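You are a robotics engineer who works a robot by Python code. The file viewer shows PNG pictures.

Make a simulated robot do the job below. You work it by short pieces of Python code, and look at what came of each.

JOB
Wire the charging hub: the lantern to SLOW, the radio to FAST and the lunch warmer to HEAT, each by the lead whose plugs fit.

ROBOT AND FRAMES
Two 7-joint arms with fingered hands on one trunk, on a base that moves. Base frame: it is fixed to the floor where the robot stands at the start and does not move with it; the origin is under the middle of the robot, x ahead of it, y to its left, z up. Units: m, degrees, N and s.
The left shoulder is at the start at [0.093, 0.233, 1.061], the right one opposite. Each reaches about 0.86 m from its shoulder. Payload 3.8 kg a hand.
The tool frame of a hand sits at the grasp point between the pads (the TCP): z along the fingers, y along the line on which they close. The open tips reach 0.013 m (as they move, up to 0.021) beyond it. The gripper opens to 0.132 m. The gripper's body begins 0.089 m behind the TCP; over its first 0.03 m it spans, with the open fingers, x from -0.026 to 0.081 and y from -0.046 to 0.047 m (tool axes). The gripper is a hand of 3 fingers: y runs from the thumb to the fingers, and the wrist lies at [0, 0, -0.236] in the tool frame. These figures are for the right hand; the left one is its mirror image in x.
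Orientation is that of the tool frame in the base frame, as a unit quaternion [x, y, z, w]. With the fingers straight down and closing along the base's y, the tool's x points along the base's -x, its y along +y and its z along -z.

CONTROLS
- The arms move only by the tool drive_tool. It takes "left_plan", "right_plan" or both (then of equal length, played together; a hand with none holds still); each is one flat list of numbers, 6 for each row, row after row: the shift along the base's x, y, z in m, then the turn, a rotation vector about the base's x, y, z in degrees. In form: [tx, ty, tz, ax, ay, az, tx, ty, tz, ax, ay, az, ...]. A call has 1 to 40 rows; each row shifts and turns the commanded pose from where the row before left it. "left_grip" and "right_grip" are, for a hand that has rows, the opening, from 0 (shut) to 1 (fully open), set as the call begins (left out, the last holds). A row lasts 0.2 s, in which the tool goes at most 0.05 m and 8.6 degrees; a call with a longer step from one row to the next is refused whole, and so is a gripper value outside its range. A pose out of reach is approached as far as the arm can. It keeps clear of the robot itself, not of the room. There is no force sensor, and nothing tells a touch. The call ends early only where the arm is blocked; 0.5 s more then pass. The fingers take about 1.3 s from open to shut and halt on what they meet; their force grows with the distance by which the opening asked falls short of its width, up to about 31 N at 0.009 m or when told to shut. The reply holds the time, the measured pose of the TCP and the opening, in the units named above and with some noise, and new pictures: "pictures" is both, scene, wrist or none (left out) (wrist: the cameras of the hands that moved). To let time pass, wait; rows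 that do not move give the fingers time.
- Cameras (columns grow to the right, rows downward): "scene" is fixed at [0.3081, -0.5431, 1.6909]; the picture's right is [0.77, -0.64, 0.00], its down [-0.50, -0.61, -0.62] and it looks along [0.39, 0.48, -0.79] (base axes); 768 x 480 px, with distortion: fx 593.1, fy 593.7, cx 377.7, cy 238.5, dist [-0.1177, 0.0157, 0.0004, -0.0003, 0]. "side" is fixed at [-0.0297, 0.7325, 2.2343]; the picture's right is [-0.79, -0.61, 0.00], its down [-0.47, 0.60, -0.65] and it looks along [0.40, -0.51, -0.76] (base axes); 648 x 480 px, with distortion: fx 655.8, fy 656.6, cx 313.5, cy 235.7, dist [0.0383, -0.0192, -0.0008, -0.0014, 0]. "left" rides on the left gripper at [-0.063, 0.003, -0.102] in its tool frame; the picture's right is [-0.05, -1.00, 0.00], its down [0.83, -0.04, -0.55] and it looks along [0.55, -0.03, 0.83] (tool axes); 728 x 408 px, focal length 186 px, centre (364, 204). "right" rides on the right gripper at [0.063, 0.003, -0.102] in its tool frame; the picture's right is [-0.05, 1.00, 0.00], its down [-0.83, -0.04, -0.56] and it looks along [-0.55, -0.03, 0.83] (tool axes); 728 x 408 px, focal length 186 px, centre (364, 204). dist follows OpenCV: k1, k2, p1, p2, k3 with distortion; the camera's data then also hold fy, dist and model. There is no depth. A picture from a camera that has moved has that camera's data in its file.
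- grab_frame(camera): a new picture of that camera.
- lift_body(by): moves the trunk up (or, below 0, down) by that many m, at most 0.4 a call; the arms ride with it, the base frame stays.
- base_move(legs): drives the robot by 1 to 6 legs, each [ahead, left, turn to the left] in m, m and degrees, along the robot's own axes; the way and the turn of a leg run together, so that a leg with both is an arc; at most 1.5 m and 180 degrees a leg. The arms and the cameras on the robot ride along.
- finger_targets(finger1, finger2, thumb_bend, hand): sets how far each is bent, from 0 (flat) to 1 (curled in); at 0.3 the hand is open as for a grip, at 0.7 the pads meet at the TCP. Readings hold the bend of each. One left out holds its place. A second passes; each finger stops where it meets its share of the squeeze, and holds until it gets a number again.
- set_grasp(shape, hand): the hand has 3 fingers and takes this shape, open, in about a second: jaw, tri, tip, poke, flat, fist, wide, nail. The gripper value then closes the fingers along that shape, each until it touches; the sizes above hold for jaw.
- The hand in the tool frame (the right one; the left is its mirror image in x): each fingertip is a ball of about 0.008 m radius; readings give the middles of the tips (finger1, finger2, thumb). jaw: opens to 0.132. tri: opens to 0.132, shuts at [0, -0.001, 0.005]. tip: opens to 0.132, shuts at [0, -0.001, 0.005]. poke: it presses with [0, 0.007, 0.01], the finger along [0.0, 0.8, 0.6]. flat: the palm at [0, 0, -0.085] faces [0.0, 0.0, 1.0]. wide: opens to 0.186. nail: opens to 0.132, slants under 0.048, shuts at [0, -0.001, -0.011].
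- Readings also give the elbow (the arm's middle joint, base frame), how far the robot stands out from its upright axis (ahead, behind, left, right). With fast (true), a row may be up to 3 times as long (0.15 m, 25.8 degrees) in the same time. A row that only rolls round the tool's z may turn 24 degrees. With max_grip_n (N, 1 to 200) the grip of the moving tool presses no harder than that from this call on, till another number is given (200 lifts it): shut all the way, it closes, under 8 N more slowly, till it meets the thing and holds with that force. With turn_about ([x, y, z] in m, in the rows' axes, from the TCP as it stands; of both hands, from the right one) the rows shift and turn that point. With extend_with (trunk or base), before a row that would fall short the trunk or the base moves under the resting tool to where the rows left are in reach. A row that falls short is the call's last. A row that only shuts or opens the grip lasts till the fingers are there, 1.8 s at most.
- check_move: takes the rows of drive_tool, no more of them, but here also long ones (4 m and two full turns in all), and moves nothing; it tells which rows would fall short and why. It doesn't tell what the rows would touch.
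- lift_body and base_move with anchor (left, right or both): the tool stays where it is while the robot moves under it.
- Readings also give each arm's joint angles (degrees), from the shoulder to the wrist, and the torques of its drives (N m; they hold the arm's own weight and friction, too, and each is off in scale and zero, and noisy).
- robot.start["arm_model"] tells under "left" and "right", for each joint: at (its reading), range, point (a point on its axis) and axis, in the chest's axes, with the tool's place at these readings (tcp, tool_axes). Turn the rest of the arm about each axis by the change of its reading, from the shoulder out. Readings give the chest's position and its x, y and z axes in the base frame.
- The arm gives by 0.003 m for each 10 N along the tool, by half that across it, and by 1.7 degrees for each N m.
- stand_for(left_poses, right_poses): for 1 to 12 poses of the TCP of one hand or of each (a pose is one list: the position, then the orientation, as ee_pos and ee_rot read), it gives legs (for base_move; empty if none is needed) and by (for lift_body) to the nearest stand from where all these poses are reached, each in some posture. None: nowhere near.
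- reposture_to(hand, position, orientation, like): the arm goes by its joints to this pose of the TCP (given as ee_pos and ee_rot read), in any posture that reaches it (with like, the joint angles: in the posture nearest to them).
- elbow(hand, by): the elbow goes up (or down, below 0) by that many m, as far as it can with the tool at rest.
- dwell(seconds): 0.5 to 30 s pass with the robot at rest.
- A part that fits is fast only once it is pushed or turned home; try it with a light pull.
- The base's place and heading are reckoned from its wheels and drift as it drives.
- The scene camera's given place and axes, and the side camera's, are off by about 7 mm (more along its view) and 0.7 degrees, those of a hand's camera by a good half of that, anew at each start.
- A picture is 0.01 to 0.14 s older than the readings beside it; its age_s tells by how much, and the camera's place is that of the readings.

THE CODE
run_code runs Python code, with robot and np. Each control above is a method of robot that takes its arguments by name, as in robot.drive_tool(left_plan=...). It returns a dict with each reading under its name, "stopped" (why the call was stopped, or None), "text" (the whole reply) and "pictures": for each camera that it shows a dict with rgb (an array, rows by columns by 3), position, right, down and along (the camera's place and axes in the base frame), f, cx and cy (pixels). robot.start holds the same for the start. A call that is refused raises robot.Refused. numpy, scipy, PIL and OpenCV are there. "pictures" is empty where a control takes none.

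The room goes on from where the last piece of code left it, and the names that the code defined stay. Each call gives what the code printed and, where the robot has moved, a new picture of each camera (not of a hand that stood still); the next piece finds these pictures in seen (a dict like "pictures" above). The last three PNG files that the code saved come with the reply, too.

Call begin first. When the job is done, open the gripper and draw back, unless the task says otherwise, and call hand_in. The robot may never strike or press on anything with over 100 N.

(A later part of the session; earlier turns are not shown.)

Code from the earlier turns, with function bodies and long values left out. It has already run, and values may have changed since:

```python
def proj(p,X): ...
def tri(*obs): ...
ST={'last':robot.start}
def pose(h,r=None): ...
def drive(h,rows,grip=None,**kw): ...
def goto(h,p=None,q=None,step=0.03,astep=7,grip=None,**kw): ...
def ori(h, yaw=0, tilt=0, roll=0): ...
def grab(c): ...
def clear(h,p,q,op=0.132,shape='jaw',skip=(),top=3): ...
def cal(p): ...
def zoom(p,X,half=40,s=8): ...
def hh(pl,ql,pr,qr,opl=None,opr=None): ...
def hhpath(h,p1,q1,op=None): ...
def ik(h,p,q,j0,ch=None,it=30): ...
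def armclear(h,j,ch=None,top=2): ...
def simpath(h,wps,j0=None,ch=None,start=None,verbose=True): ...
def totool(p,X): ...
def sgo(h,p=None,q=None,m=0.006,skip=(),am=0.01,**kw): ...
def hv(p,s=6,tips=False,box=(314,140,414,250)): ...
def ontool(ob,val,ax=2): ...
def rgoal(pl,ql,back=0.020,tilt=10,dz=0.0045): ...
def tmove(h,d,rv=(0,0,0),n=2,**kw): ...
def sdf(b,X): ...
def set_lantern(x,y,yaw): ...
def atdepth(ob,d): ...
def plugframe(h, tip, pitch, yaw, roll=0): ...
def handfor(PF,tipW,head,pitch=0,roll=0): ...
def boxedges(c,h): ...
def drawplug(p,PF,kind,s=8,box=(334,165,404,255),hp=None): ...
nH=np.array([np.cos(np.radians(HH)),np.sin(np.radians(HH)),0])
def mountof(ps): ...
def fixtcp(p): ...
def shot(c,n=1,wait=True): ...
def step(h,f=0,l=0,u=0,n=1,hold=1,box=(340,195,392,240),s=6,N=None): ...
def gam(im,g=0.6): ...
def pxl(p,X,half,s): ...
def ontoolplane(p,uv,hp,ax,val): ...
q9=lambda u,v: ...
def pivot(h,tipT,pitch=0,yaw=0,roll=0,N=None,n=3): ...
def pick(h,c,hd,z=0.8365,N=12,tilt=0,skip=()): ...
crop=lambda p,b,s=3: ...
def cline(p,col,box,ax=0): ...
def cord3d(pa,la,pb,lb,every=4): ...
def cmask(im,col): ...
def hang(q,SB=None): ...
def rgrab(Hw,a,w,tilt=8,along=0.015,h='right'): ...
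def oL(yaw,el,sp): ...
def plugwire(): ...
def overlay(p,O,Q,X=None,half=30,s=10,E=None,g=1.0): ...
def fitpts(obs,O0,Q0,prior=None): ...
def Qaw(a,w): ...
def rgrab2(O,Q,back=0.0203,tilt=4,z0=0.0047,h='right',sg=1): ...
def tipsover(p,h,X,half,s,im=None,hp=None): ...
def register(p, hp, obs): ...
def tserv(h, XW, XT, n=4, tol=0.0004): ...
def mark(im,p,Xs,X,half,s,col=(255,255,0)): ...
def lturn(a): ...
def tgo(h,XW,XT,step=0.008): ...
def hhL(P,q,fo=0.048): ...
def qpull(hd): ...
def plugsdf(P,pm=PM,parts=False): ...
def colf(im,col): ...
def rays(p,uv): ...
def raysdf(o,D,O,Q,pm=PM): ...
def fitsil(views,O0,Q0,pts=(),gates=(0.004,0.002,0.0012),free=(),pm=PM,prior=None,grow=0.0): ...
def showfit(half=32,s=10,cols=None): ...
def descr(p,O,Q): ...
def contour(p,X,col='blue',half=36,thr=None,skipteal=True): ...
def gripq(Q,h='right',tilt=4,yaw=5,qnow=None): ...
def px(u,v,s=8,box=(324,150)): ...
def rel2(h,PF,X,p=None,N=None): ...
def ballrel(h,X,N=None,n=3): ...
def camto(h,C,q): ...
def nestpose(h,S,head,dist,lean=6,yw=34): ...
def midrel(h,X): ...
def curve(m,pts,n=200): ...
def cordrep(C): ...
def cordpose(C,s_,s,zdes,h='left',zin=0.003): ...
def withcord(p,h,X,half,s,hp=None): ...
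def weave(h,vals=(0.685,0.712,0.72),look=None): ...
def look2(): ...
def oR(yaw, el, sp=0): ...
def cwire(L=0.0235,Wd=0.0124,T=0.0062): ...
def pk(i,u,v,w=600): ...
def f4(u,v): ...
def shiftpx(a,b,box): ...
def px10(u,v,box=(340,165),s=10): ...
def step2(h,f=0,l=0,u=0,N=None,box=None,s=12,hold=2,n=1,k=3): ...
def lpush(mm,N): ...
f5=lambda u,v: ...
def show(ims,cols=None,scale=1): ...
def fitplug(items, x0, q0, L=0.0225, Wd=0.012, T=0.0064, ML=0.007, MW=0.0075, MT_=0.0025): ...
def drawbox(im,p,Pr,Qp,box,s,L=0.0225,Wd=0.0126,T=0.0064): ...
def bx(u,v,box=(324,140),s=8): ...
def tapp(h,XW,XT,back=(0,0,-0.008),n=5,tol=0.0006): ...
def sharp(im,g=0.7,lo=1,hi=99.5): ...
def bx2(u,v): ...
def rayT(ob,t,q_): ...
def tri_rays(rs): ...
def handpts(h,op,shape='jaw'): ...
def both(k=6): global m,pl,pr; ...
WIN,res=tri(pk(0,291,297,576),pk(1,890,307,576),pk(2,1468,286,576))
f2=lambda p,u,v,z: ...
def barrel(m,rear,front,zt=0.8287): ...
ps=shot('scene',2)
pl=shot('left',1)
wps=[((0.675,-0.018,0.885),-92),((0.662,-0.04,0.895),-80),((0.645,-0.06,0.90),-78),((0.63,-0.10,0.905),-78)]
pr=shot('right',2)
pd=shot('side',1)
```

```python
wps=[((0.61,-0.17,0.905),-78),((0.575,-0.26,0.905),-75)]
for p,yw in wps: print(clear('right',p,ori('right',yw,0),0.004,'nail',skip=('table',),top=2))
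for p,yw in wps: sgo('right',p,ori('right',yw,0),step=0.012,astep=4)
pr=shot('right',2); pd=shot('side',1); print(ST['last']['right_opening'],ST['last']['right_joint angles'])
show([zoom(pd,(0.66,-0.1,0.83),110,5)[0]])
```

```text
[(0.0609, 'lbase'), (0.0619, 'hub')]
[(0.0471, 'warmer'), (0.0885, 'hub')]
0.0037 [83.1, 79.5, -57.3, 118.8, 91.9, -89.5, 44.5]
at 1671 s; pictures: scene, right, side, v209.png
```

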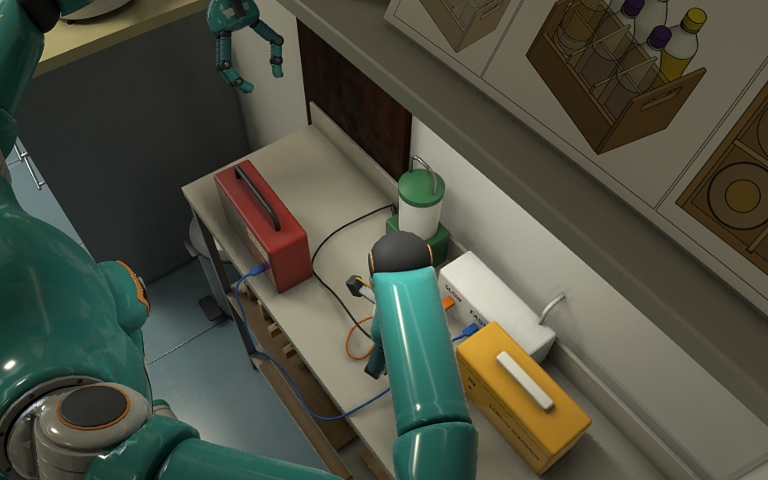

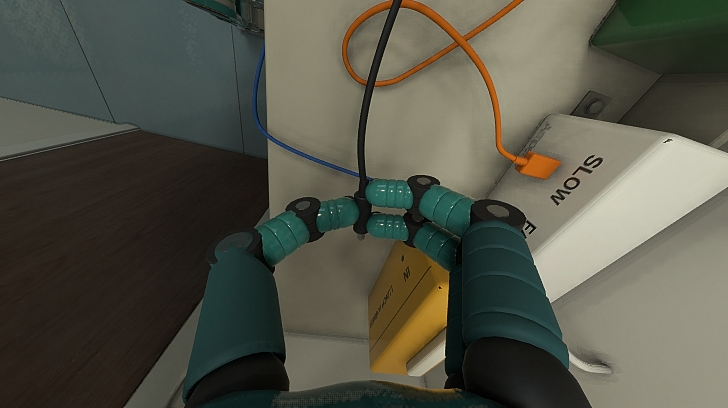

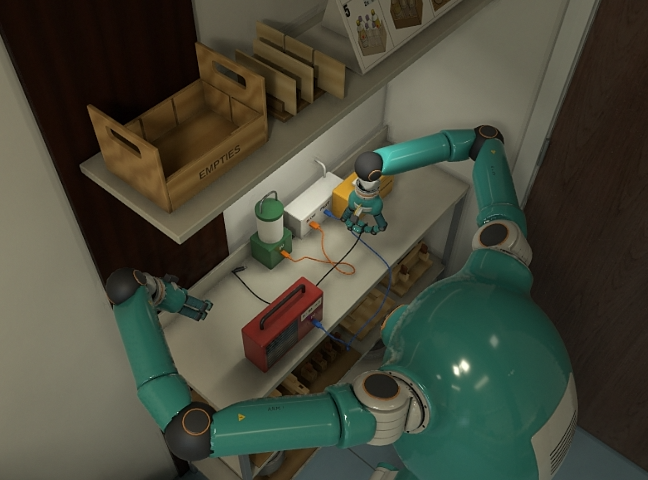

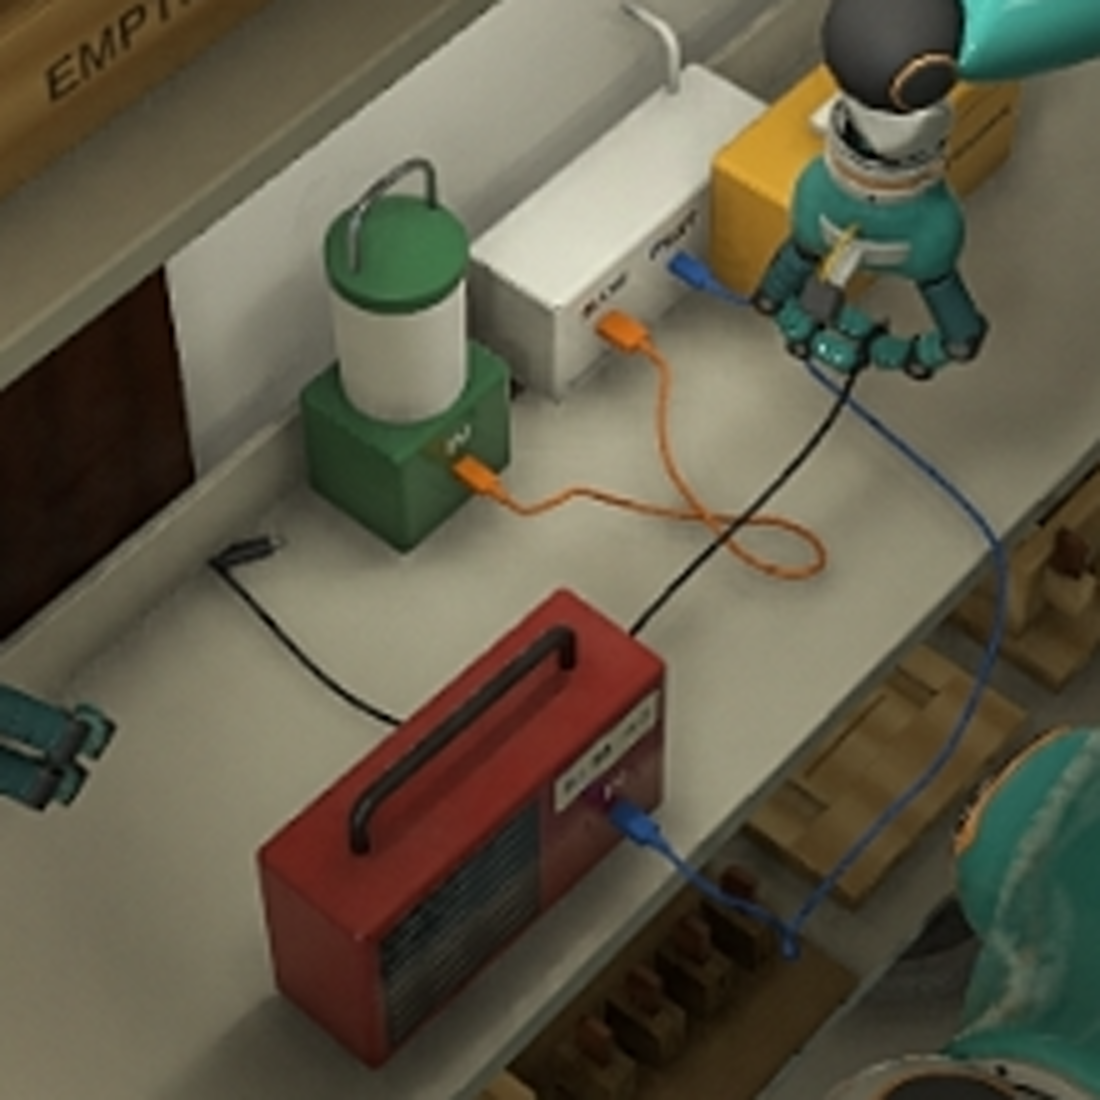

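```python
print(ST['last']['right_elbow'])
simpath('right',[(np.array((0.56,-0.33,0.90)),ori('right',-75,0)),(np.array((0.56,-0.38,0.90)),ori('right',-75,0)),(np.array((0.56,-0.43,0.90)),ori('right',-75,0)),(np.array((0.56,-0.48,0.90)),ori('right',-75,0))])
print()
simpath('right',[(np.array((0.56,-0.33,0.90)),ori('right',-60,0)),(np.array((0.57,-0.356,0.89)),ori('right',-30,0)),(np.array((0.59,-0.356,0.86)),ori('right',-2,0)),(np.array((0.62,-0.356,0.852)),ori('right',-2,0))])
print({k:v['range'] if isinstance(v,dict) and 'range' in v else None for k,v in enumerate(robot.start['arm_model']['right'].get('joints',[]))} if isinstance(robot.start['arm_model']['right'],dict) else None)
```

```text
[0.395, -0.5015, 1.1406]
right [ 0.56 -0.33  0.9 ] j [ 77.  92. -56. 120.  95. -84.  33.] err 0.000 arm (0.062, 'rwall') hand [(0.0307, 'warmer')] elb [ 0.34 -0.53  1.17]
right [ 0.56 -0.38  0.9 ] j [ 74.  98. -57. 116.  97. -80.  24.] err 0.000 arm (0.052, 'rwall') hand [(0.0292, 'warmer')] elb [ 0.31 -0.54  1.18]
right [ 0.56 -0.43  0.9 ] j [ 71. 102. -58. 111.  99. -78.  14.] err 0.000 arm (0.048, 'rwall') hand [(0.0277, 'warmer')] elb [ 0.29 -0.54  1.2 ]
right [ 0.56 -0.48  0.9 ] j [ 69. 105. -59. 104. 102. -76.   4.] err 0.000 arm (0.047, 'rwall') hand [(0.0262, 'warmer')] elb [ 0.28 -0.55  1.2 ]

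right [ 0.56 -0.33  0.9 ] j [ 77.  92. -56. 120.  95. -84.  18.] err 0.000 arm (0.062, 'rwall') hand [(0.0324, 'warmer')] elb [ 0.34 -0.53  1.17]
right [ 0.57  -0.356  0.89 ] j [ 74.  93. -57. 116.  94. -82. -17.] err 0.000 arm (0.058, 'rwall') hand [(0.0312, 'warmer')] elb [ 0.33 -0.53  1.17]
right [ 0.59  -0.356  0.86 ] j [ 73.  88. -58. 111.  91. -80. -46.] err 0.000 arm (0.059, 'rwall') hand [(0.0285, 'table')] elb [ 0.35 -0.53  1.15]
right [ 0.62  -0.356  0.852] j [ 75.  83. -59. 103.  89. -82. -49.] err 0.000 arm (0.066, 'rwall') hand [(-0.0007, 'warmer')] elb [ 0.37 -0.52  1.13]
{}
at 1671 s; pictures: none, as the robot has not moved
```

```python
for p,yw in [((0.56,-0.33,0.90),-78),((0.56,-0.40,0.90),-80)]: sgo('right',p,ori('right',yw,0),step=0.012,astep=4)
pr=shot('right',2); pd=shot('side',1); print(ST['last']['right_opening'],ST['last']['right_joint angles'])
show([zoom(pd,(0.66,-0.1,0.83),110,4)[0],hv(pr,8,box=(324,160,404,260))])
```

```text
0.0037 [75.4, 101.0, -57.5, 114.2, 99.3, -80.2, 24.5]
at 1678 s; pictures: scene, right, side, v210.png
```

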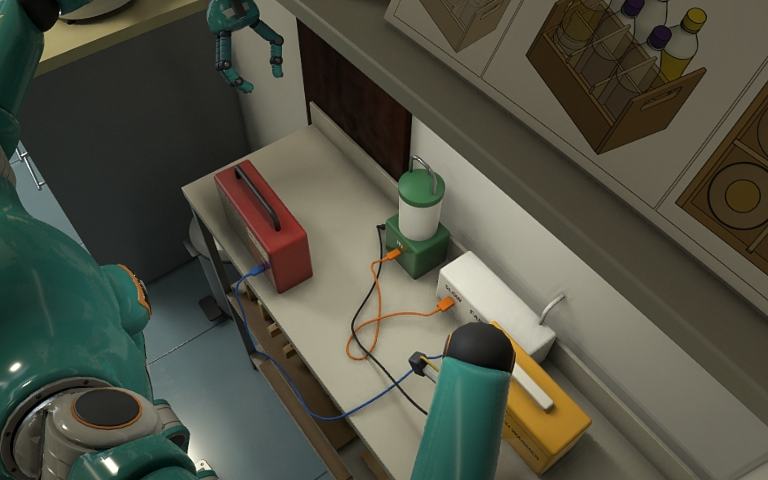

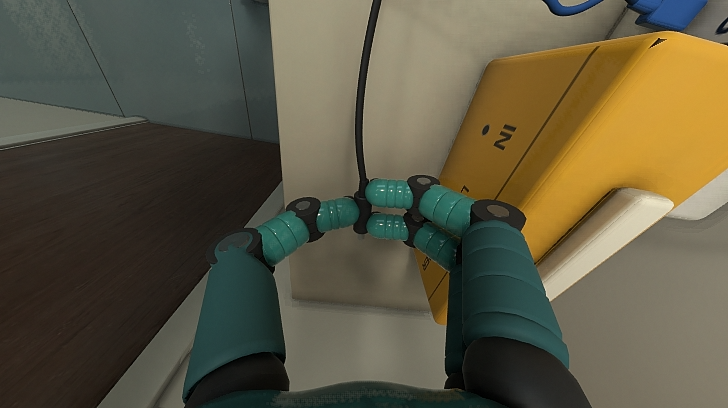

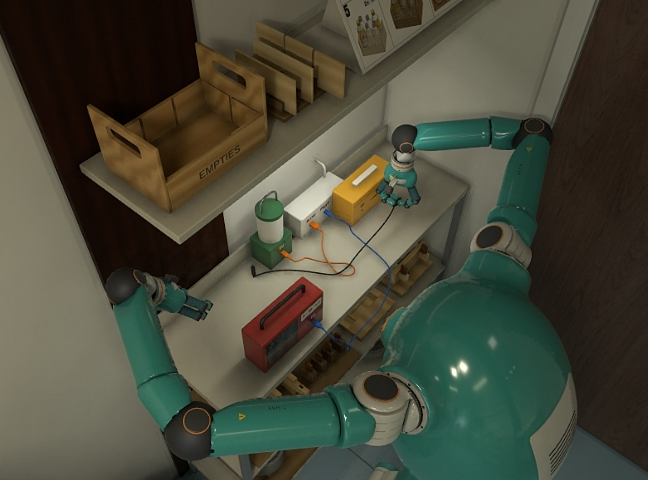

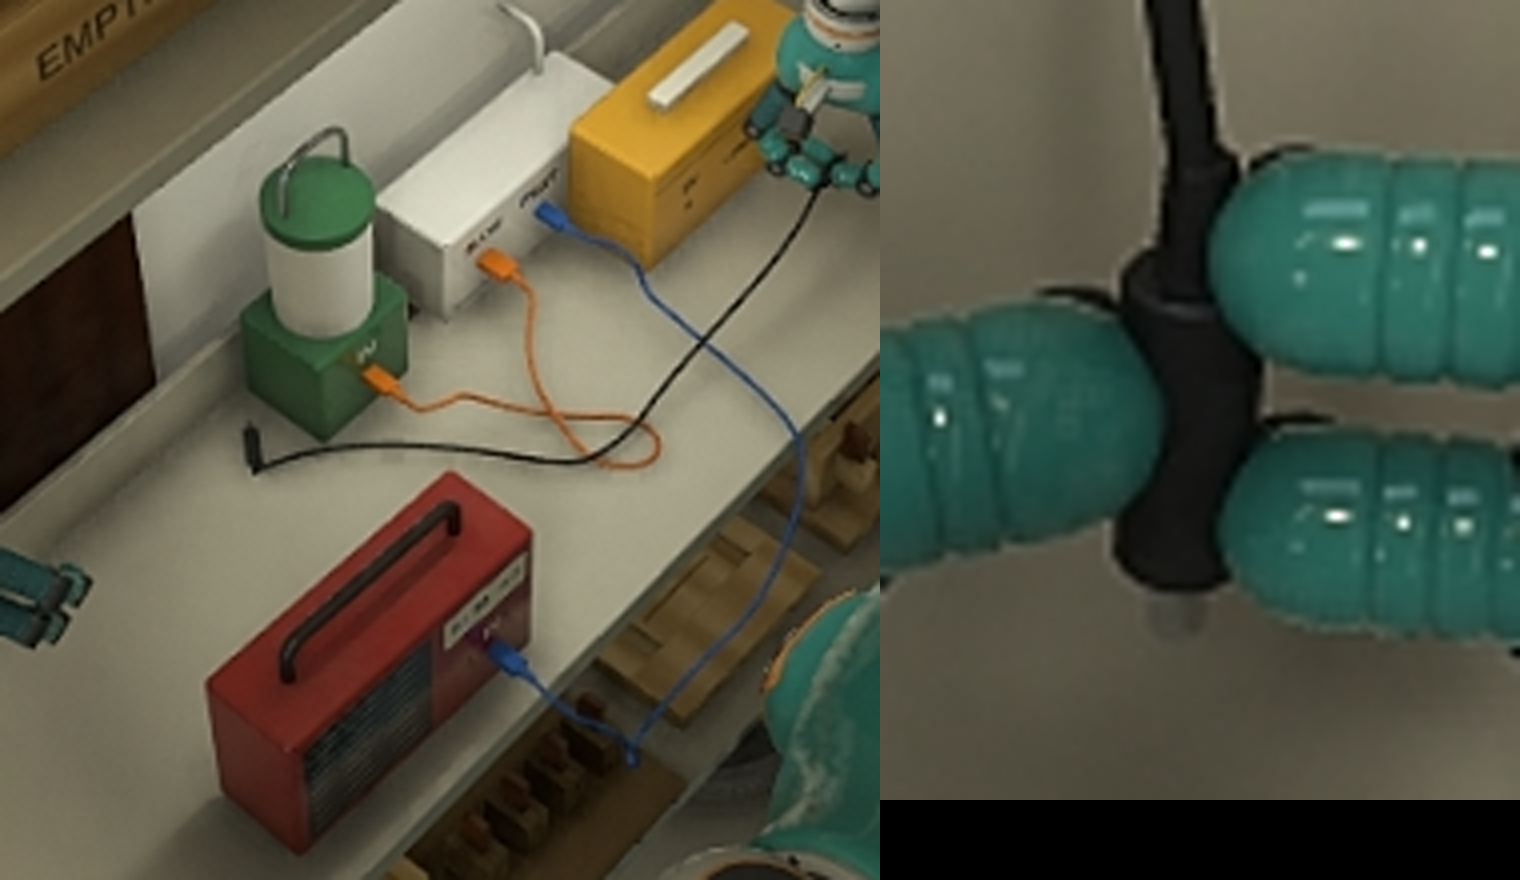

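```python
for p,yw in [((0.565,-0.385,0.90),-50),((0.575,-0.365,0.885),-20),((0.585,-0.355,0.86),-2)]: sgo('right',p,ori('right',yw,0),step=0.012,astep=4)
pr=shot('right',4); pd=shot('side',1); print(ST['last']['right_opening'],ST['last']['right_joint angles'],pose('right')[0])
print(proj(cal(pr),WIN))
show([zoom(pd,(0.66,-0.2,0.83),110,4)[0],sharp(hv(pr,8,box=(324,160,404,280)))])
```

```text
0.0037 [74.6, 90.1, -58.4, 112.5, 91.6, -80.2, -45.7] [ 0.5846 -0.3566  0.8601]
[[370.7503 260.7118]]
at 1686 s; pictures: scene, right, side, v211.png
```

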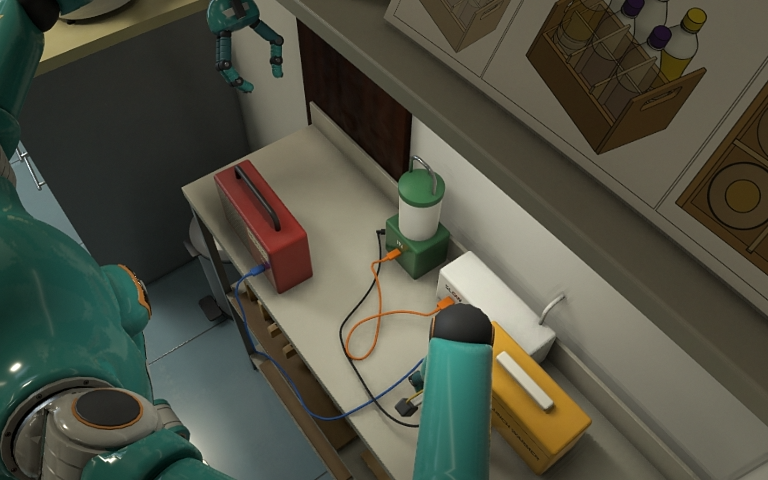

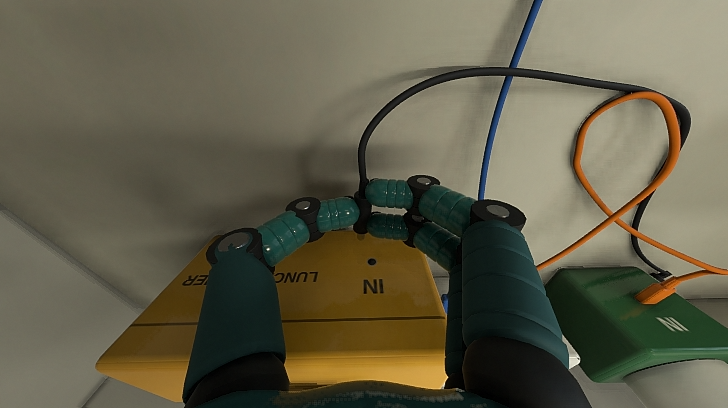

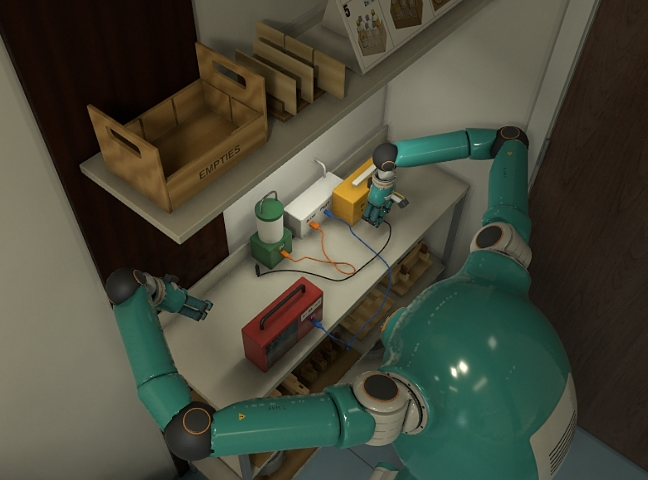

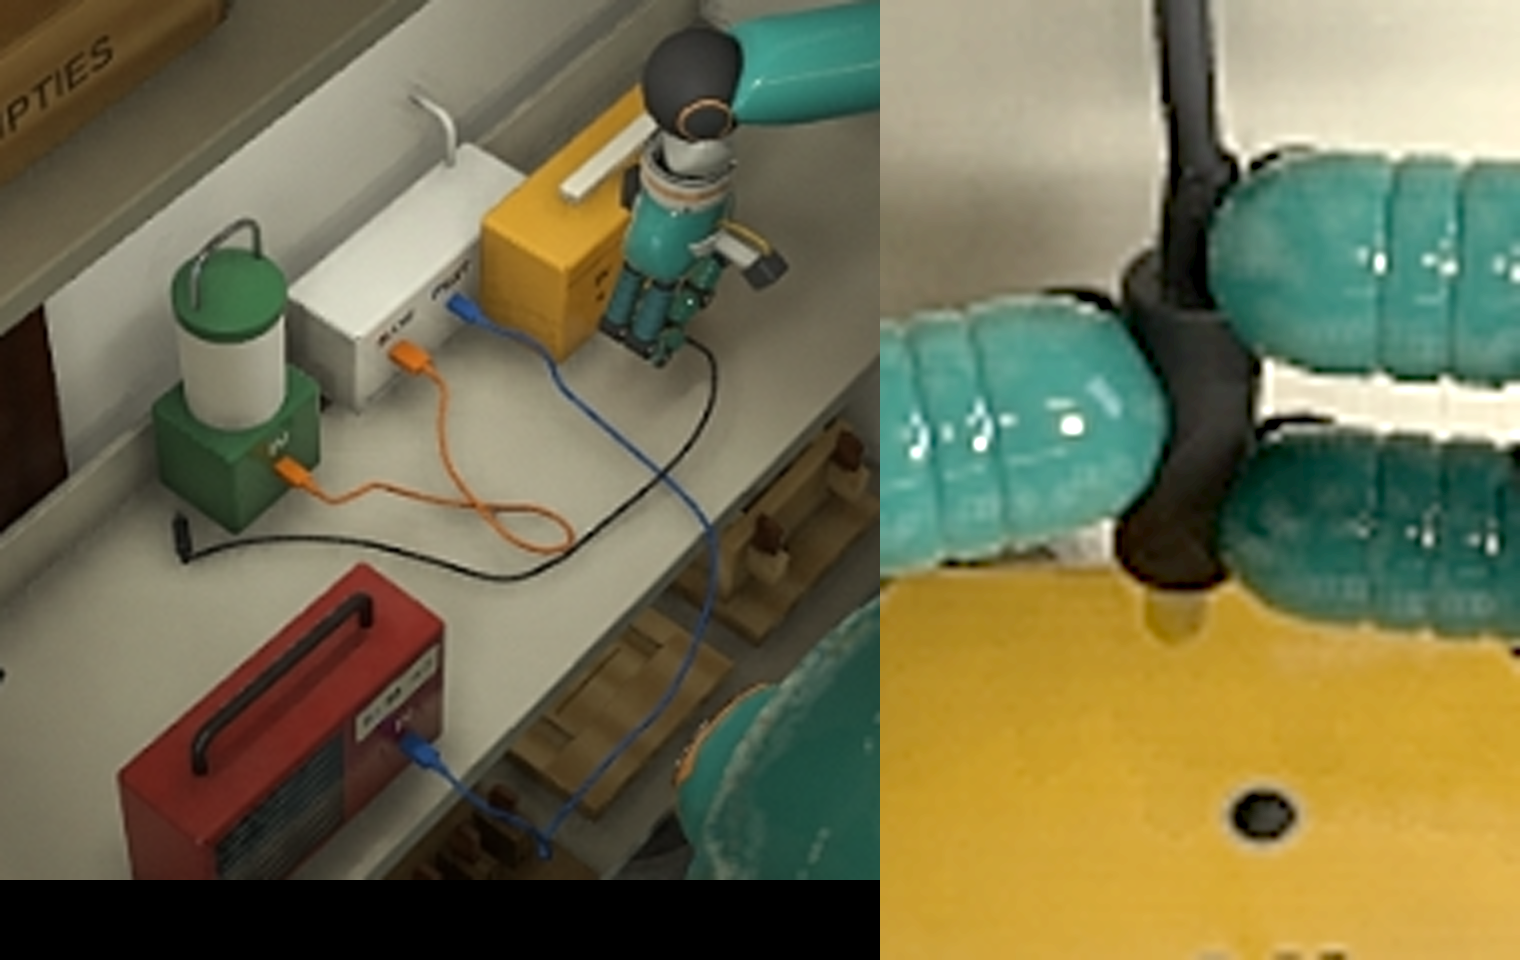

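```python
print(pose('left')[0],ST['last']['left_joint angles'],ST['last']['left_opening'],ST['last']['left_shape'])
simpath('left',[(np.array((0.62,0.12,1.10)),ori('left',-90,50)),(np.array((0.60,-0.05,1.08)),ori('left',-90,56)),(np.array((0.60,-0.20,1.0)),ori('left',-90,56)),(np.array((0.61,-0.25,0.90)),ori('left',-90,56)),(np.array((0.61,-0.26,0.872)),ori('left',-90,56))])
for p in [(0.61,-0.26,0.872),(0.62,-0.26,0.872),(0.63,-0.26,0.872),(0.63,-0.27,0.872)]:
    print(p,clear('left',p,ori('left',-90,56),0.08), hhpath('left',np.array(p),ori('left',-90,56),0.08))
```

```text
[0.6834 0.2394 1.051 ] [105.8, 80.8, -70.4, 82.8, -48.4, 81.6, 27.2] 0.0466 jaw
left [0.62 0.12 1.1 ] j [105.  83. -65. 103. -39.  63.  40.] err 0.000 arm (0.076, 'shelf') hand [(0.0713, 'shelf')] elb [0.4  0.49 1.2 ]
left [ 0.6  -0.05  1.08] j [111.  65. -72. 110. -52.  41.  59.] err 0.000 arm (0.081, 'shelf') hand [(0.083, 'rhandle')] elb [0.47 0.42 1.19]
left [ 0.6 -0.2  1. ] j [115.  39. -85.  97. -66.  26.  71.] err 0.000 arm (0.105, 'rhandle') hand [(0.0553, 'radio')] elb [0.53 0.28 1.18]
left [ 0.61 -0.25  0.9 ] j [107.  26. -88.  84. -69.  21.  65.] err 0.000 arm (0.02, 'rhandle') hand [(0.0387, 'radio')] elb [0.53 0.23 1.11]
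left [ 0.61  -0.26   0.872] j [104.  23. -88.  80. -70.  20.  62.] err 0.000 arm (-0.003, 'rhandle') hand [(0.0187, 'radio')] elb [0.53 0.21 1.09]
(0.61, -0.26, 0.872) [(0.0187, 'radio'), (0.0328, 'table'), (0.0381, 'rhandle')] 0.020046745024104053
(0.62, -0.26, 0.872) [(0.0218, 'radio'), (0.0321, 'hub'), (0.0328, 'table')] 0.018154065450276185
(0.63, -0.26, 0.872) [(0.0221, 'hub'), (0.0261, 'radio'), (0.0328, 'table')] 0.01882941711824058
(0.63, -0.27, 0.872) [(0.0218, 'hub'), (0.0314, 'radio'), (0.0317, 'warmer')] 0.011158779105969574
at 1686 s; pictures: none, as the robot has not moved
```

```python
j0=np.array([107,26,-88,84,-69,21,65.])
for yw in (-80,-90,-100):
  for tl in (35,42,48,56):
    for p in [(0.615,-0.265,0.86),(0.63,-0.262,0.872)]:
        q=ori('left',yw,tl); j,e=ik('left',np.array(p),q,j0,None)
        C=np.array(p)+q.apply([-0.063,0.003,-0.102])
        print(yw,tl,p,'cam',C.round(3),'arm',armclear('left',j)[0],clear('left',p,q,0.08,top=1),'hh %.3f'%hh(np.array(p),q,np.array([0.615,-0.355,0.852]),pose('right')[1],0.08))
```

```text
-80 35 (0.615, -0.265, 0.86) cam [ 0.593 -0.157  0.907] arm (0.071, 'rhandle') [(0.0225, 'table')] hh 0.027
-80 35 (0.63, -0.262, 0.872) cam [ 0.608 -0.154  0.919] arm (0.076, 'rhandle') [(0.0273, 'hub')] hh 0.012
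-80 42 (0.615, -0.265, 0.86) cam [ 0.592 -0.152  0.894] arm (0.053, 'rhandle') [(0.0218, 'table')] hh 0.027
-80 42 (0.63, -0.262, 0.872) cam [ 0.607 -0.149  0.906] arm (0.058, 'rhandle') [(0.028, 'hub')] hh 0.011
-80 48 (0.615, -0.265, 0.86) cam [ 0.592 -0.149  0.881] arm (0.036, 'rhandle') [(0.0212, 'table')] hh 0.026
-80 48 (0.63, -0.262, 0.872) cam [ 0.607 -0.146  0.893] arm (0.038, 'rhandle') [(0.0282, 'hub')] hh 0.011
-80 56 (0.615, -0.265, 0.86) cam [ 0.591 -0.148  0.865] arm (0.018, 'radio') [(0.0128, 'radio')] hh 0.026
-80 56 (0.63, -0.262, 0.872) cam [ 0.606 -0.145  0.877] arm (0.018, 'rhandle') [(0.0194, 'radio')] hh 0.011
-90 35 (0.615, -0.265, 0.86) cam [ 0.612 -0.155  0.907] arm (0.059, 'rhandle') [(0.0225, 'table')] hh 0.033
-90 35 (0.63, -0.262, 0.872) cam [ 0.627 -0.152  0.919] arm (0.059, 'ltop') [(0.0217, 'hub')] hh 0.019
-90 42 (0.615, -0.265, 0.86) cam [ 0.612 -0.15   0.894] arm (0.036, 'rhandle') [(0.0218, 'table')] hh 0.033
-90 42 (0.63, -0.262, 0.872) cam [ 0.627 -0.147  0.906] arm (0.044, 'rhandle') [(0.0218, 'hub')] hh 0.019
-90 48 (0.615, -0.265, 0.86) cam [ 0.612 -0.147  0.881] arm (0.017, 'rhandle') [(0.0212, 'table')] hh 0.032
-90 48 (0.63, -0.262, 0.872) cam [ 0.627 -0.144  0.893] arm (0.026, 'rhandle') [(0.0219, 'hub')] hh 0.018
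-90 56 (0.615, -0.265, 0.86) cam [ 0.612 -0.145  0.865] arm (-0.012, 'rhandle') [(0.0142, 'radio')] hh 0.032
-90 56 (0.63, -0.262, 0.872) cam [ 0.627 -0.142  0.877] arm (-0.001, 'rhandle') [(0.0221, 'hub')] hh 0.018
-100 35 (0.615, -0.265, 0.86) cam [ 0.631 -0.156  0.907] arm (0.048, 'ltop') [(0.0225, 'table')] hh 0.035
-100 35 (0.63, -0.262, 0.872) cam [ 0.646 -0.153  0.919] arm (0.04, 'ltop') [(0.0179, 'hub')] hh 0.026
-100 42 (0.615, -0.265, 0.86) cam [ 0.632 -0.151  0.894] arm (0.028, 'rhandle') [(0.0218, 'table')] hh 0.035
-100 42 (0.63, -0.262, 0.872) cam [ 0.647 -0.148  0.906] arm (0.025, 'ltop') [(0.0173, 'hub')] hh 0.026
-100 48 (0.615, -0.265, 0.86) cam [ 0.633 -0.148  0.881] arm (0.01, 'rhandle') [(0.0212, 'table')] hh 0.034
-100 48 (0.63, -0.262, 0.872) cam [ 0.648 -0.145  0.893] arm (0.017, 'ltop') [(0.0121, 'ltop')] hh 0.026
-100 56 (0.615, -0.265, 0.86) cam [ 0.633 -0.147  0.865] arm (-0.019, 'rhandle') [(0.0208, 'table')] hh 0.034
-100 56 (0.63, -0.262, 0.872) cam [ 0.648 -0.144  0.877] arm (-0.01, 'rhandle') [(0.0117, 'ltop')] hh 0.026
at 1686 s; pictures: none, as the robot has not moved
```

```python
for p,tl,g in [((0.62,0.12,1.10),45,0.5),((0.60,-0.05,1.08),45,None),((0.61,-0.20,1.0),45,None),((0.62,-0.25,0.91),45,None),((0.622,-0.257,0.866),45,None)]:
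    sgo('left',p,ori('left',-90,tl),grip=g)
pl=shot('left',6)
im,m=zoom(pl,WIN-nH*0.025,45,10)
show([pl['rgb'],sharp(im)])
```

```text
goto err left [-0.0016 -0.002  -0.0021] 0.23679081017380618
goto err left [-0.0009  0.0004 -0.0033] 0.4902652332319129
goto err left [ 0.0008 -0.0004  0.0038] 0.4787637023454013
at 1693 s; pictures: scene, left, side, v212.png
```

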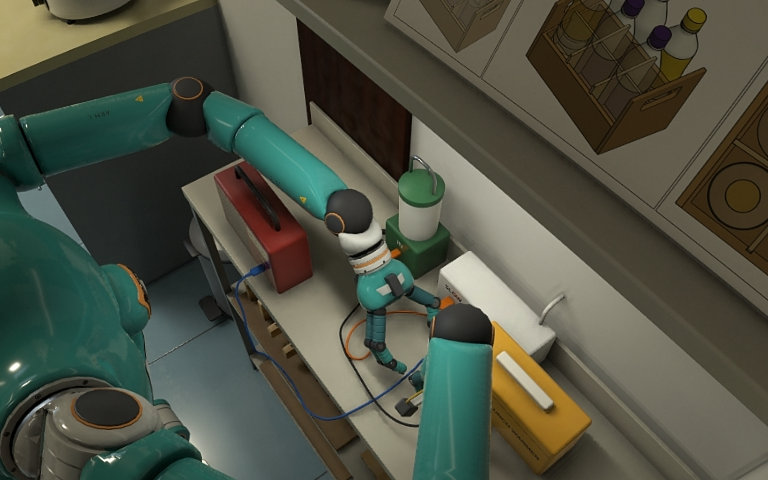

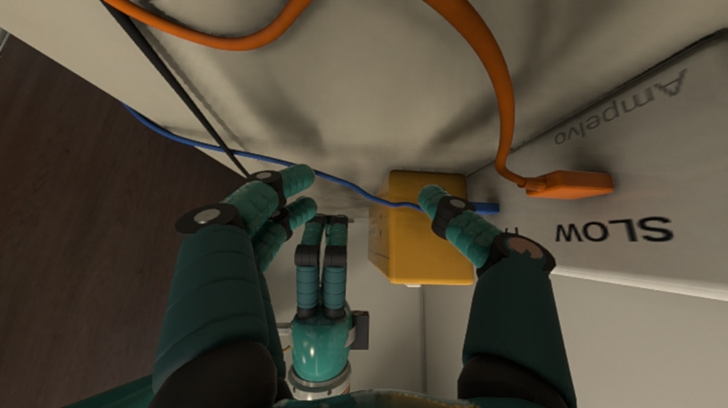

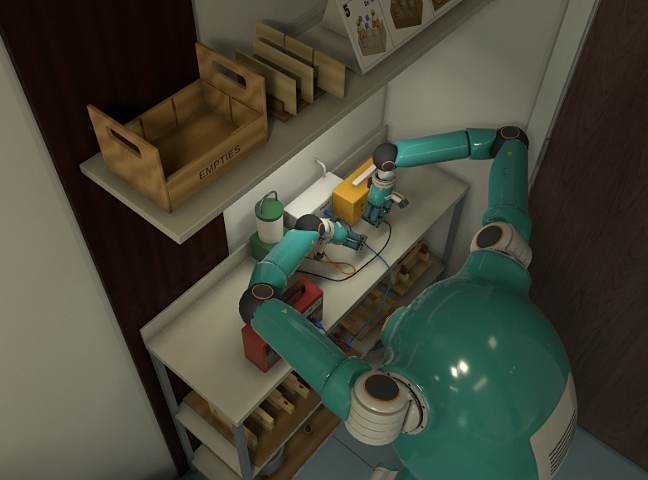

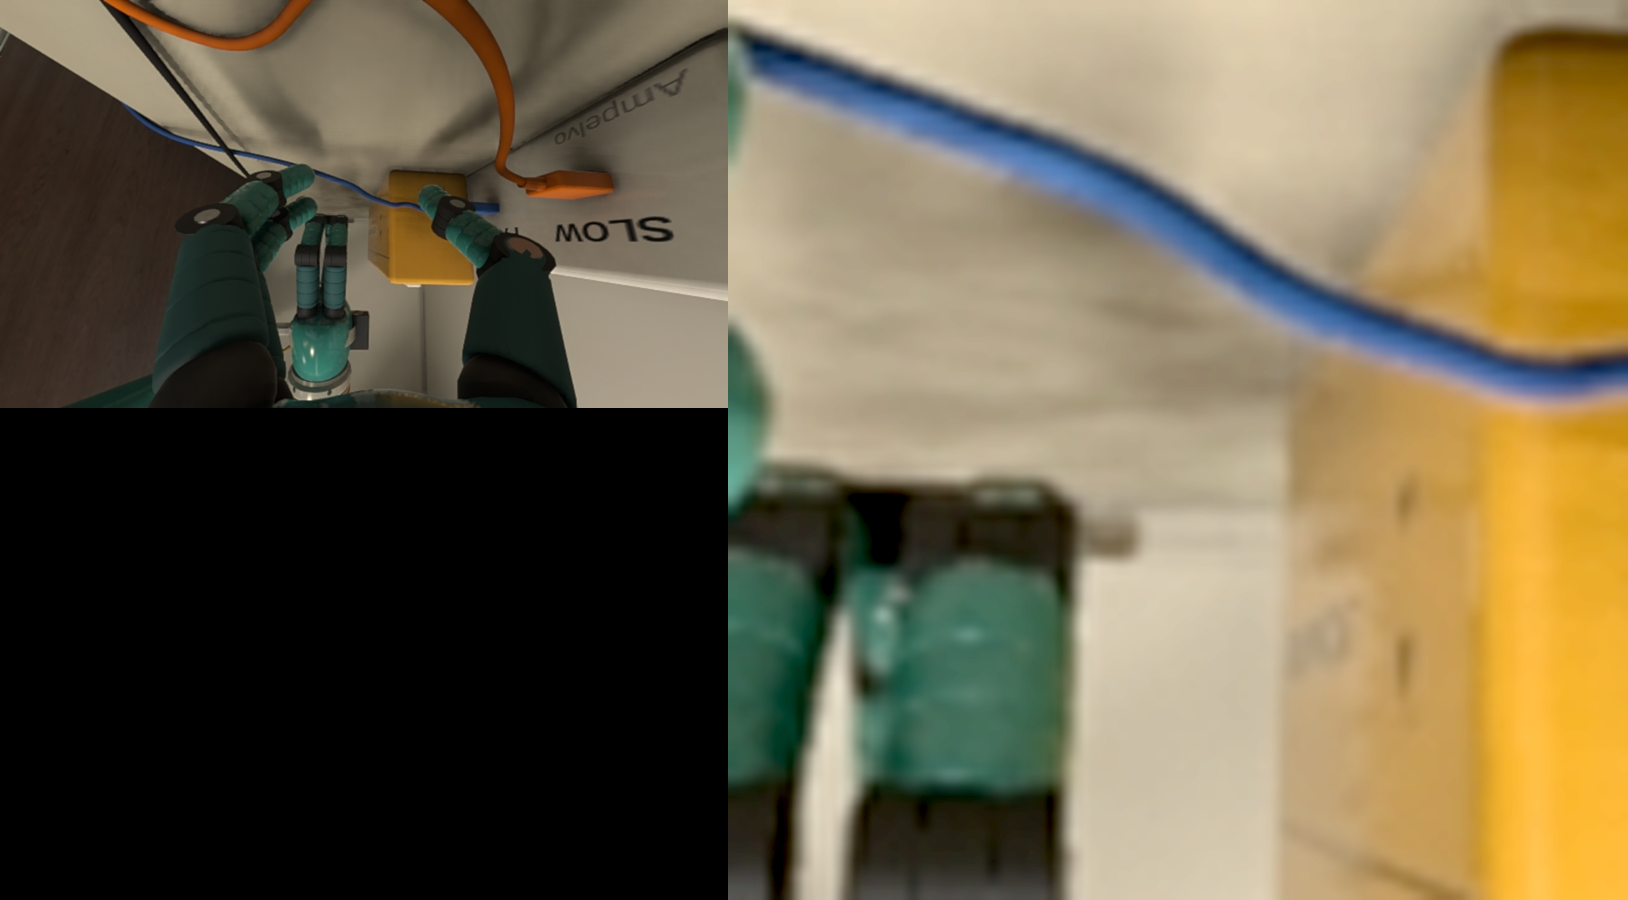

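```python
pr=shot('right',6)
show([sharp(hv(pr,16,box=(344,210,384,272)))])
```

```text
at 1694 s; pictures: scene, side, v213.png
```

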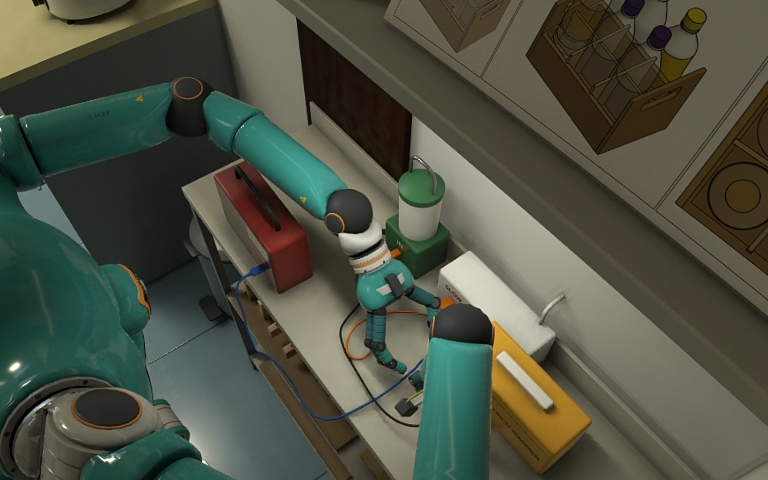

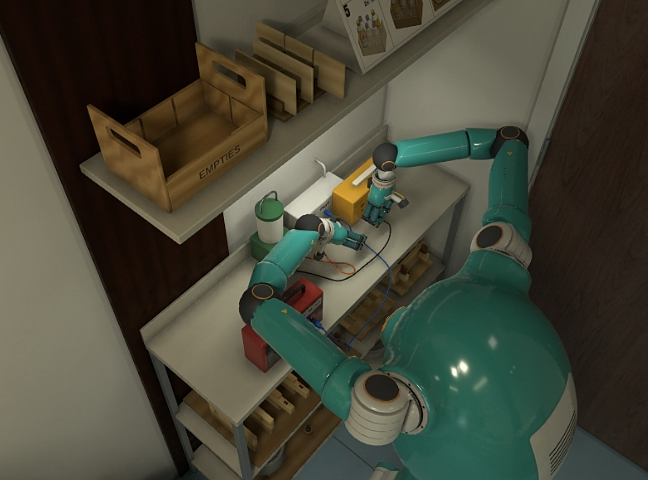

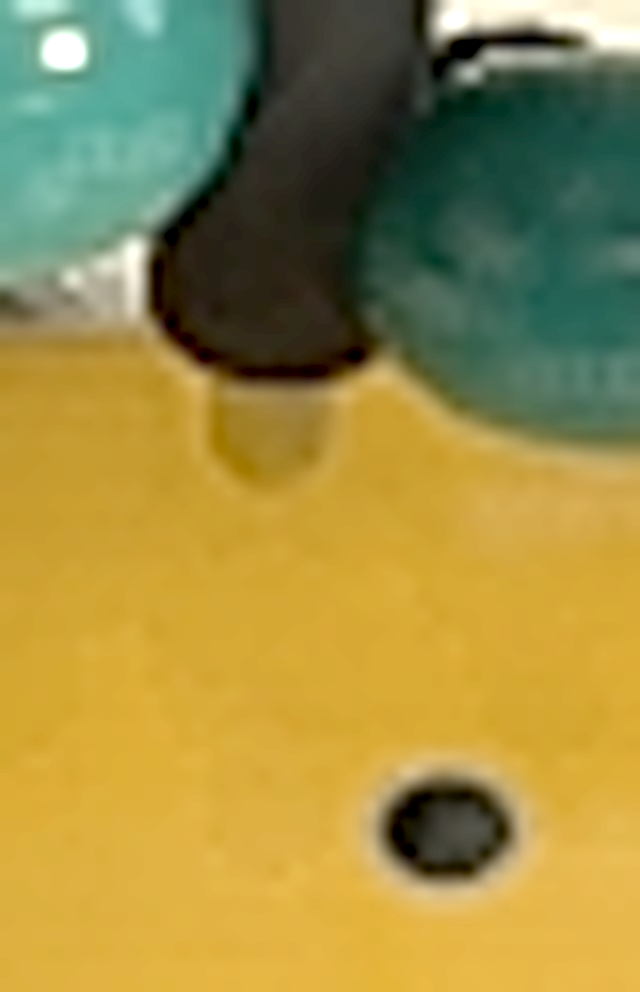

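```python
T,e=tri((cal(pr),bx(268,448,(344,210),16)),m(407,537)); print('tip',T,e,totool(pr,T))
S,e=tri((cal(pr),bx(448,828,(344,210),16)),m(680,497)); print('sock',S,e,totool(pr,S))
print(pr['tcp'][0],pose('right')[0], (pose('right')[1]*ori('right',-1.9,0).inv()).as_rotvec(degrees=True))
```

```text
tip [ 0.6093 -0.3618  0.8683] [[-0.1, 1.9], [-0.7, -0.8]] [-0.0247 -0.0041 -0.0091]
sock [ 0.6404 -0.3558  0.8632] [[0.1, 1.7], [-0.7, -0.9]] [-0.0555  0.003  -0.004 ]
[ 0.5848 -0.3568  0.8592] [ 0.5846 -0.3566  0.8601] [-0.0057 -0.3437 -0.277 ]
at 1694 s; pictures: none, as the robot has not moved
```

```python
im=sharp(gam(hv(pr,14,box=(340,175,385,245)),0.6)) if 'gam' in globals() else None
show([im])
```

```text
at 1694 s; pictures: v214.png
```

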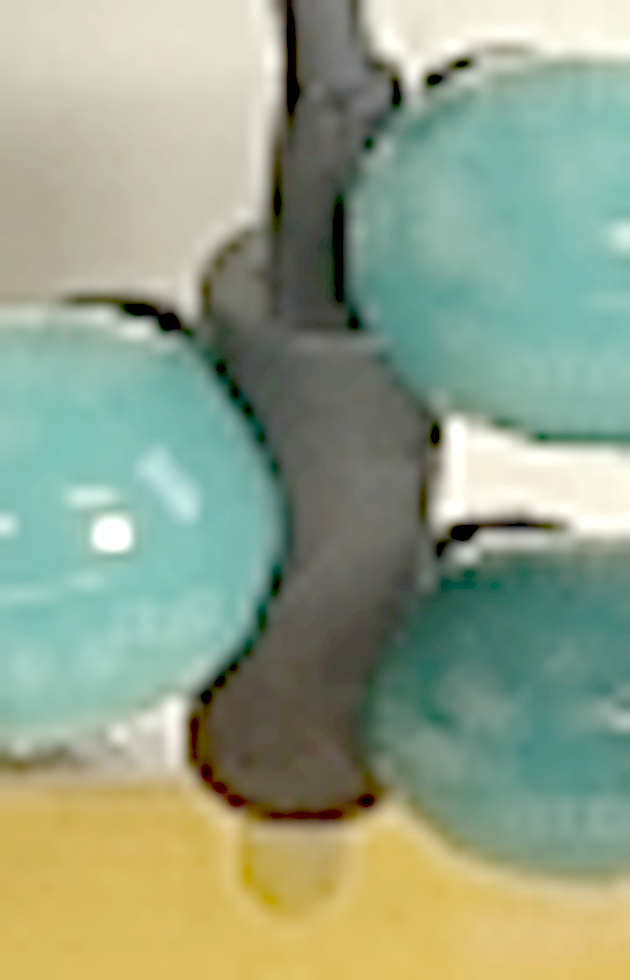

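```python
pc=cal(pr)
for nm,uv in [('relief',(338,100)),('rearL',(198,290)),('frontL',(188,735)),('R1',(441,430)),('R2',(432,560)),('pinL',(240,850)),('pinR',(345,850)),('pin',(292,878))]:
    print(nm,(ontool((pc,bx(*uv,(340,175),14)),-0.009)*1000).round(1))
print(ST['last']['right_fingertips'])
```

```text
relief [18.2  0.2 -9. ]
rearL [ 9.9 -5.8 -9. ]
frontL [-13.6  -8.1  -9. ]
R1 [ 2.6  3.8 -9. ]
R2 [-4.2  3.3 -9. ]
pinL [-20.8  -6.2  -9. ]
pinR [-21.1  -1.3  -9. ]
pin [-22.8  -3.8  -9. ]
[[0.0125, 0.0091, -0.0112], [-0.0117, 0.0083, -0.0106], [0.0004, -0.0121, -0.0123]]
at 1694 s; pictures: none, as the robot has not moved
```

```python
tipT=np.array([-0.0247,-0.0041,-0.0091]); qB=ori('right',3.4,0)
pT=S-nH*0.008-qB.apply(tipT); print(pT, clear('right',pT,qB,0.004,'nail'), hh(*pose('left'),pT,qB))
goto('right',pT-nH*0.01,qB,step=0.005,astep=2); drive('right',[list(nH*0.0025)+[0,0,0]]*4+[[0]*6]*2)
def both2(S,k=6,bxr=(340,205,388,265)):
    global pl,pr,m
    pl=shot('left',k); pr=shot('right',4); ST['p']=pr
    im,m=zoom(pl,S-nH*0.012+[0,0,0.000],24,18)
    return [sharp(im),sharp(hv(pr,15,box=bxr),0.8)]
print(pose('right')[0]-pT)
show(both2(S))
```

```text
[ 0.6075 -0.3529  0.8541] [(0.0164, 'warmer'), (0.0257, 'whandle'), (0.0386, 'table')] 0.021431433896567476
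[-0.      0.0003 -0.0001]
at 1697 s; pictures: scene, right, side, v215.png
```

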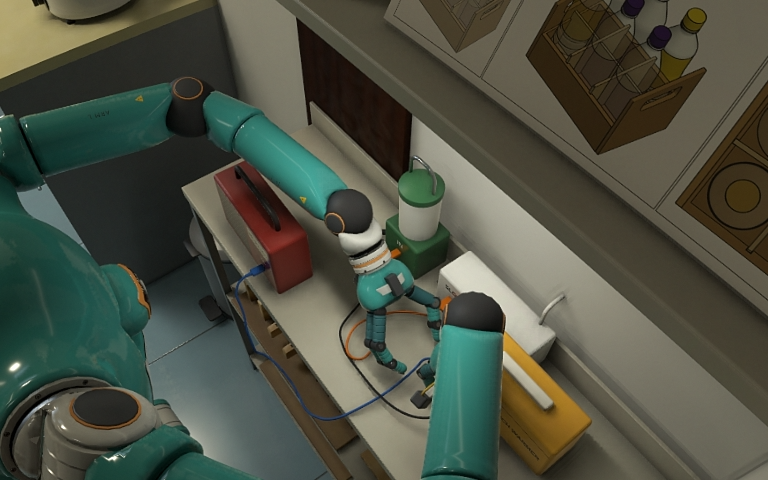

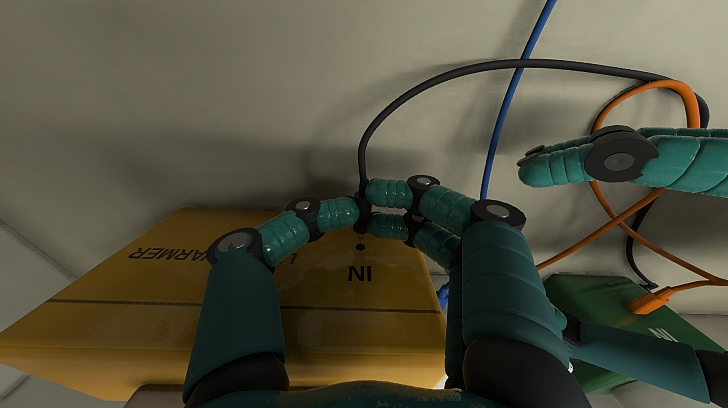

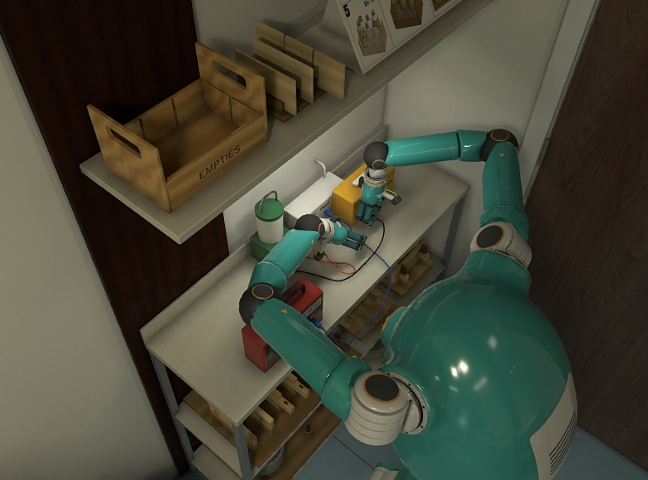

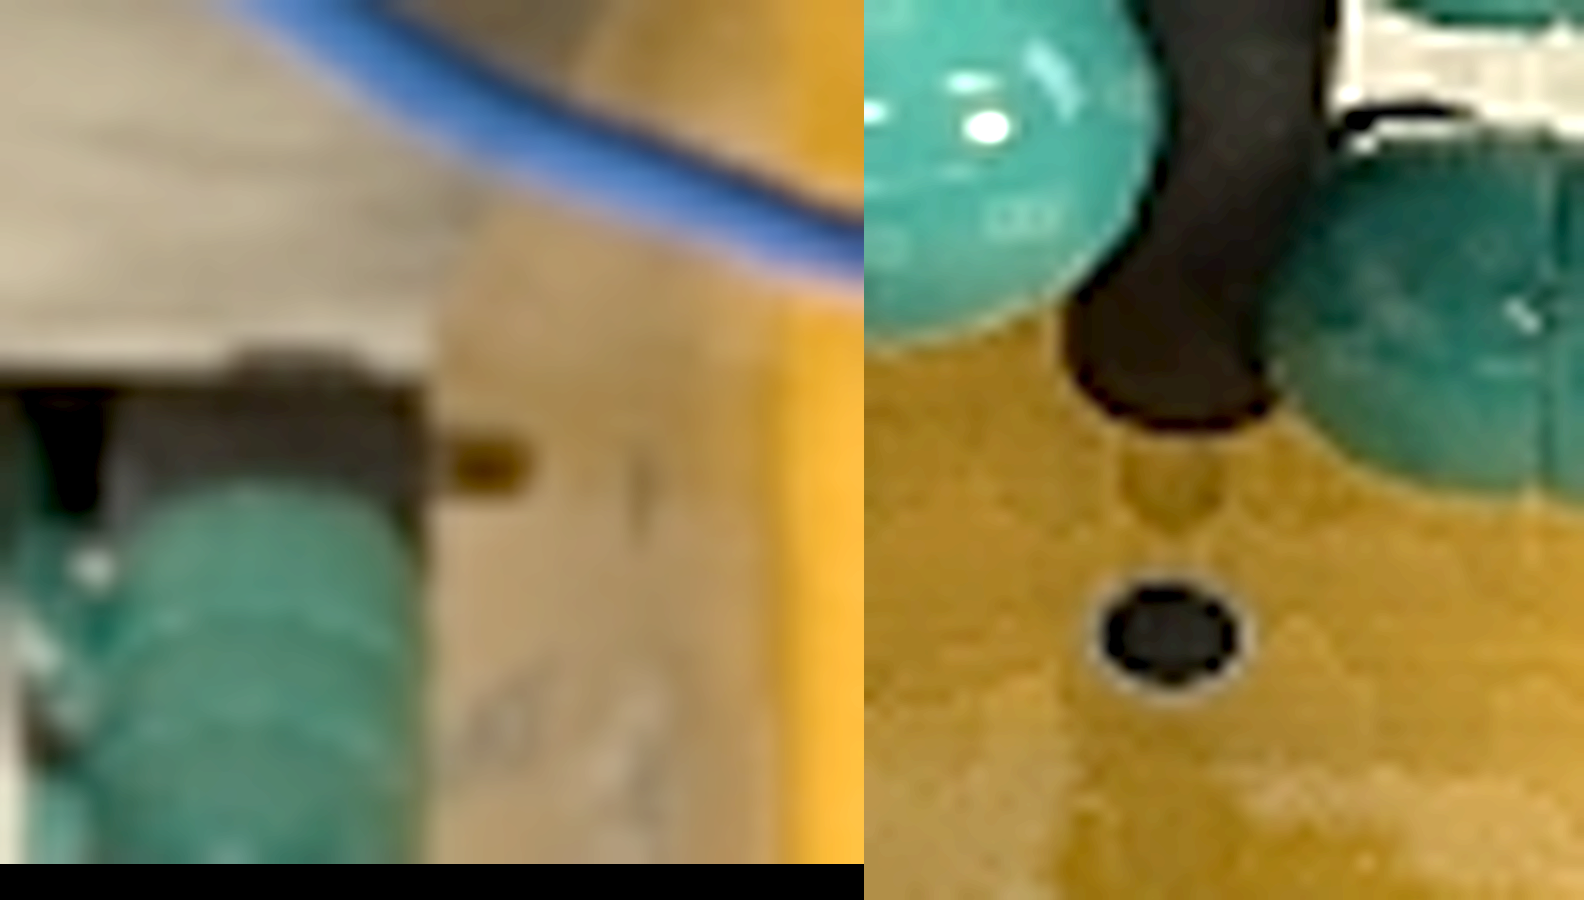

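```python
CMD={'d':np.zeros(3),'p0':pose('right')[0]}
step('right',4,0.3,1.3,n=2,hold=2)
show(both2(S))
```

```text
cmd [4.  0.3 1.3] meas [6.2 0.1 0.5] lag [-2.2  0.2  0.8] tq [9.38, 10.33, 5.08, 0.46, -0.2, -0.17] op 0.0037
at 1699 s; pictures: scene, right, side, v216.png
```

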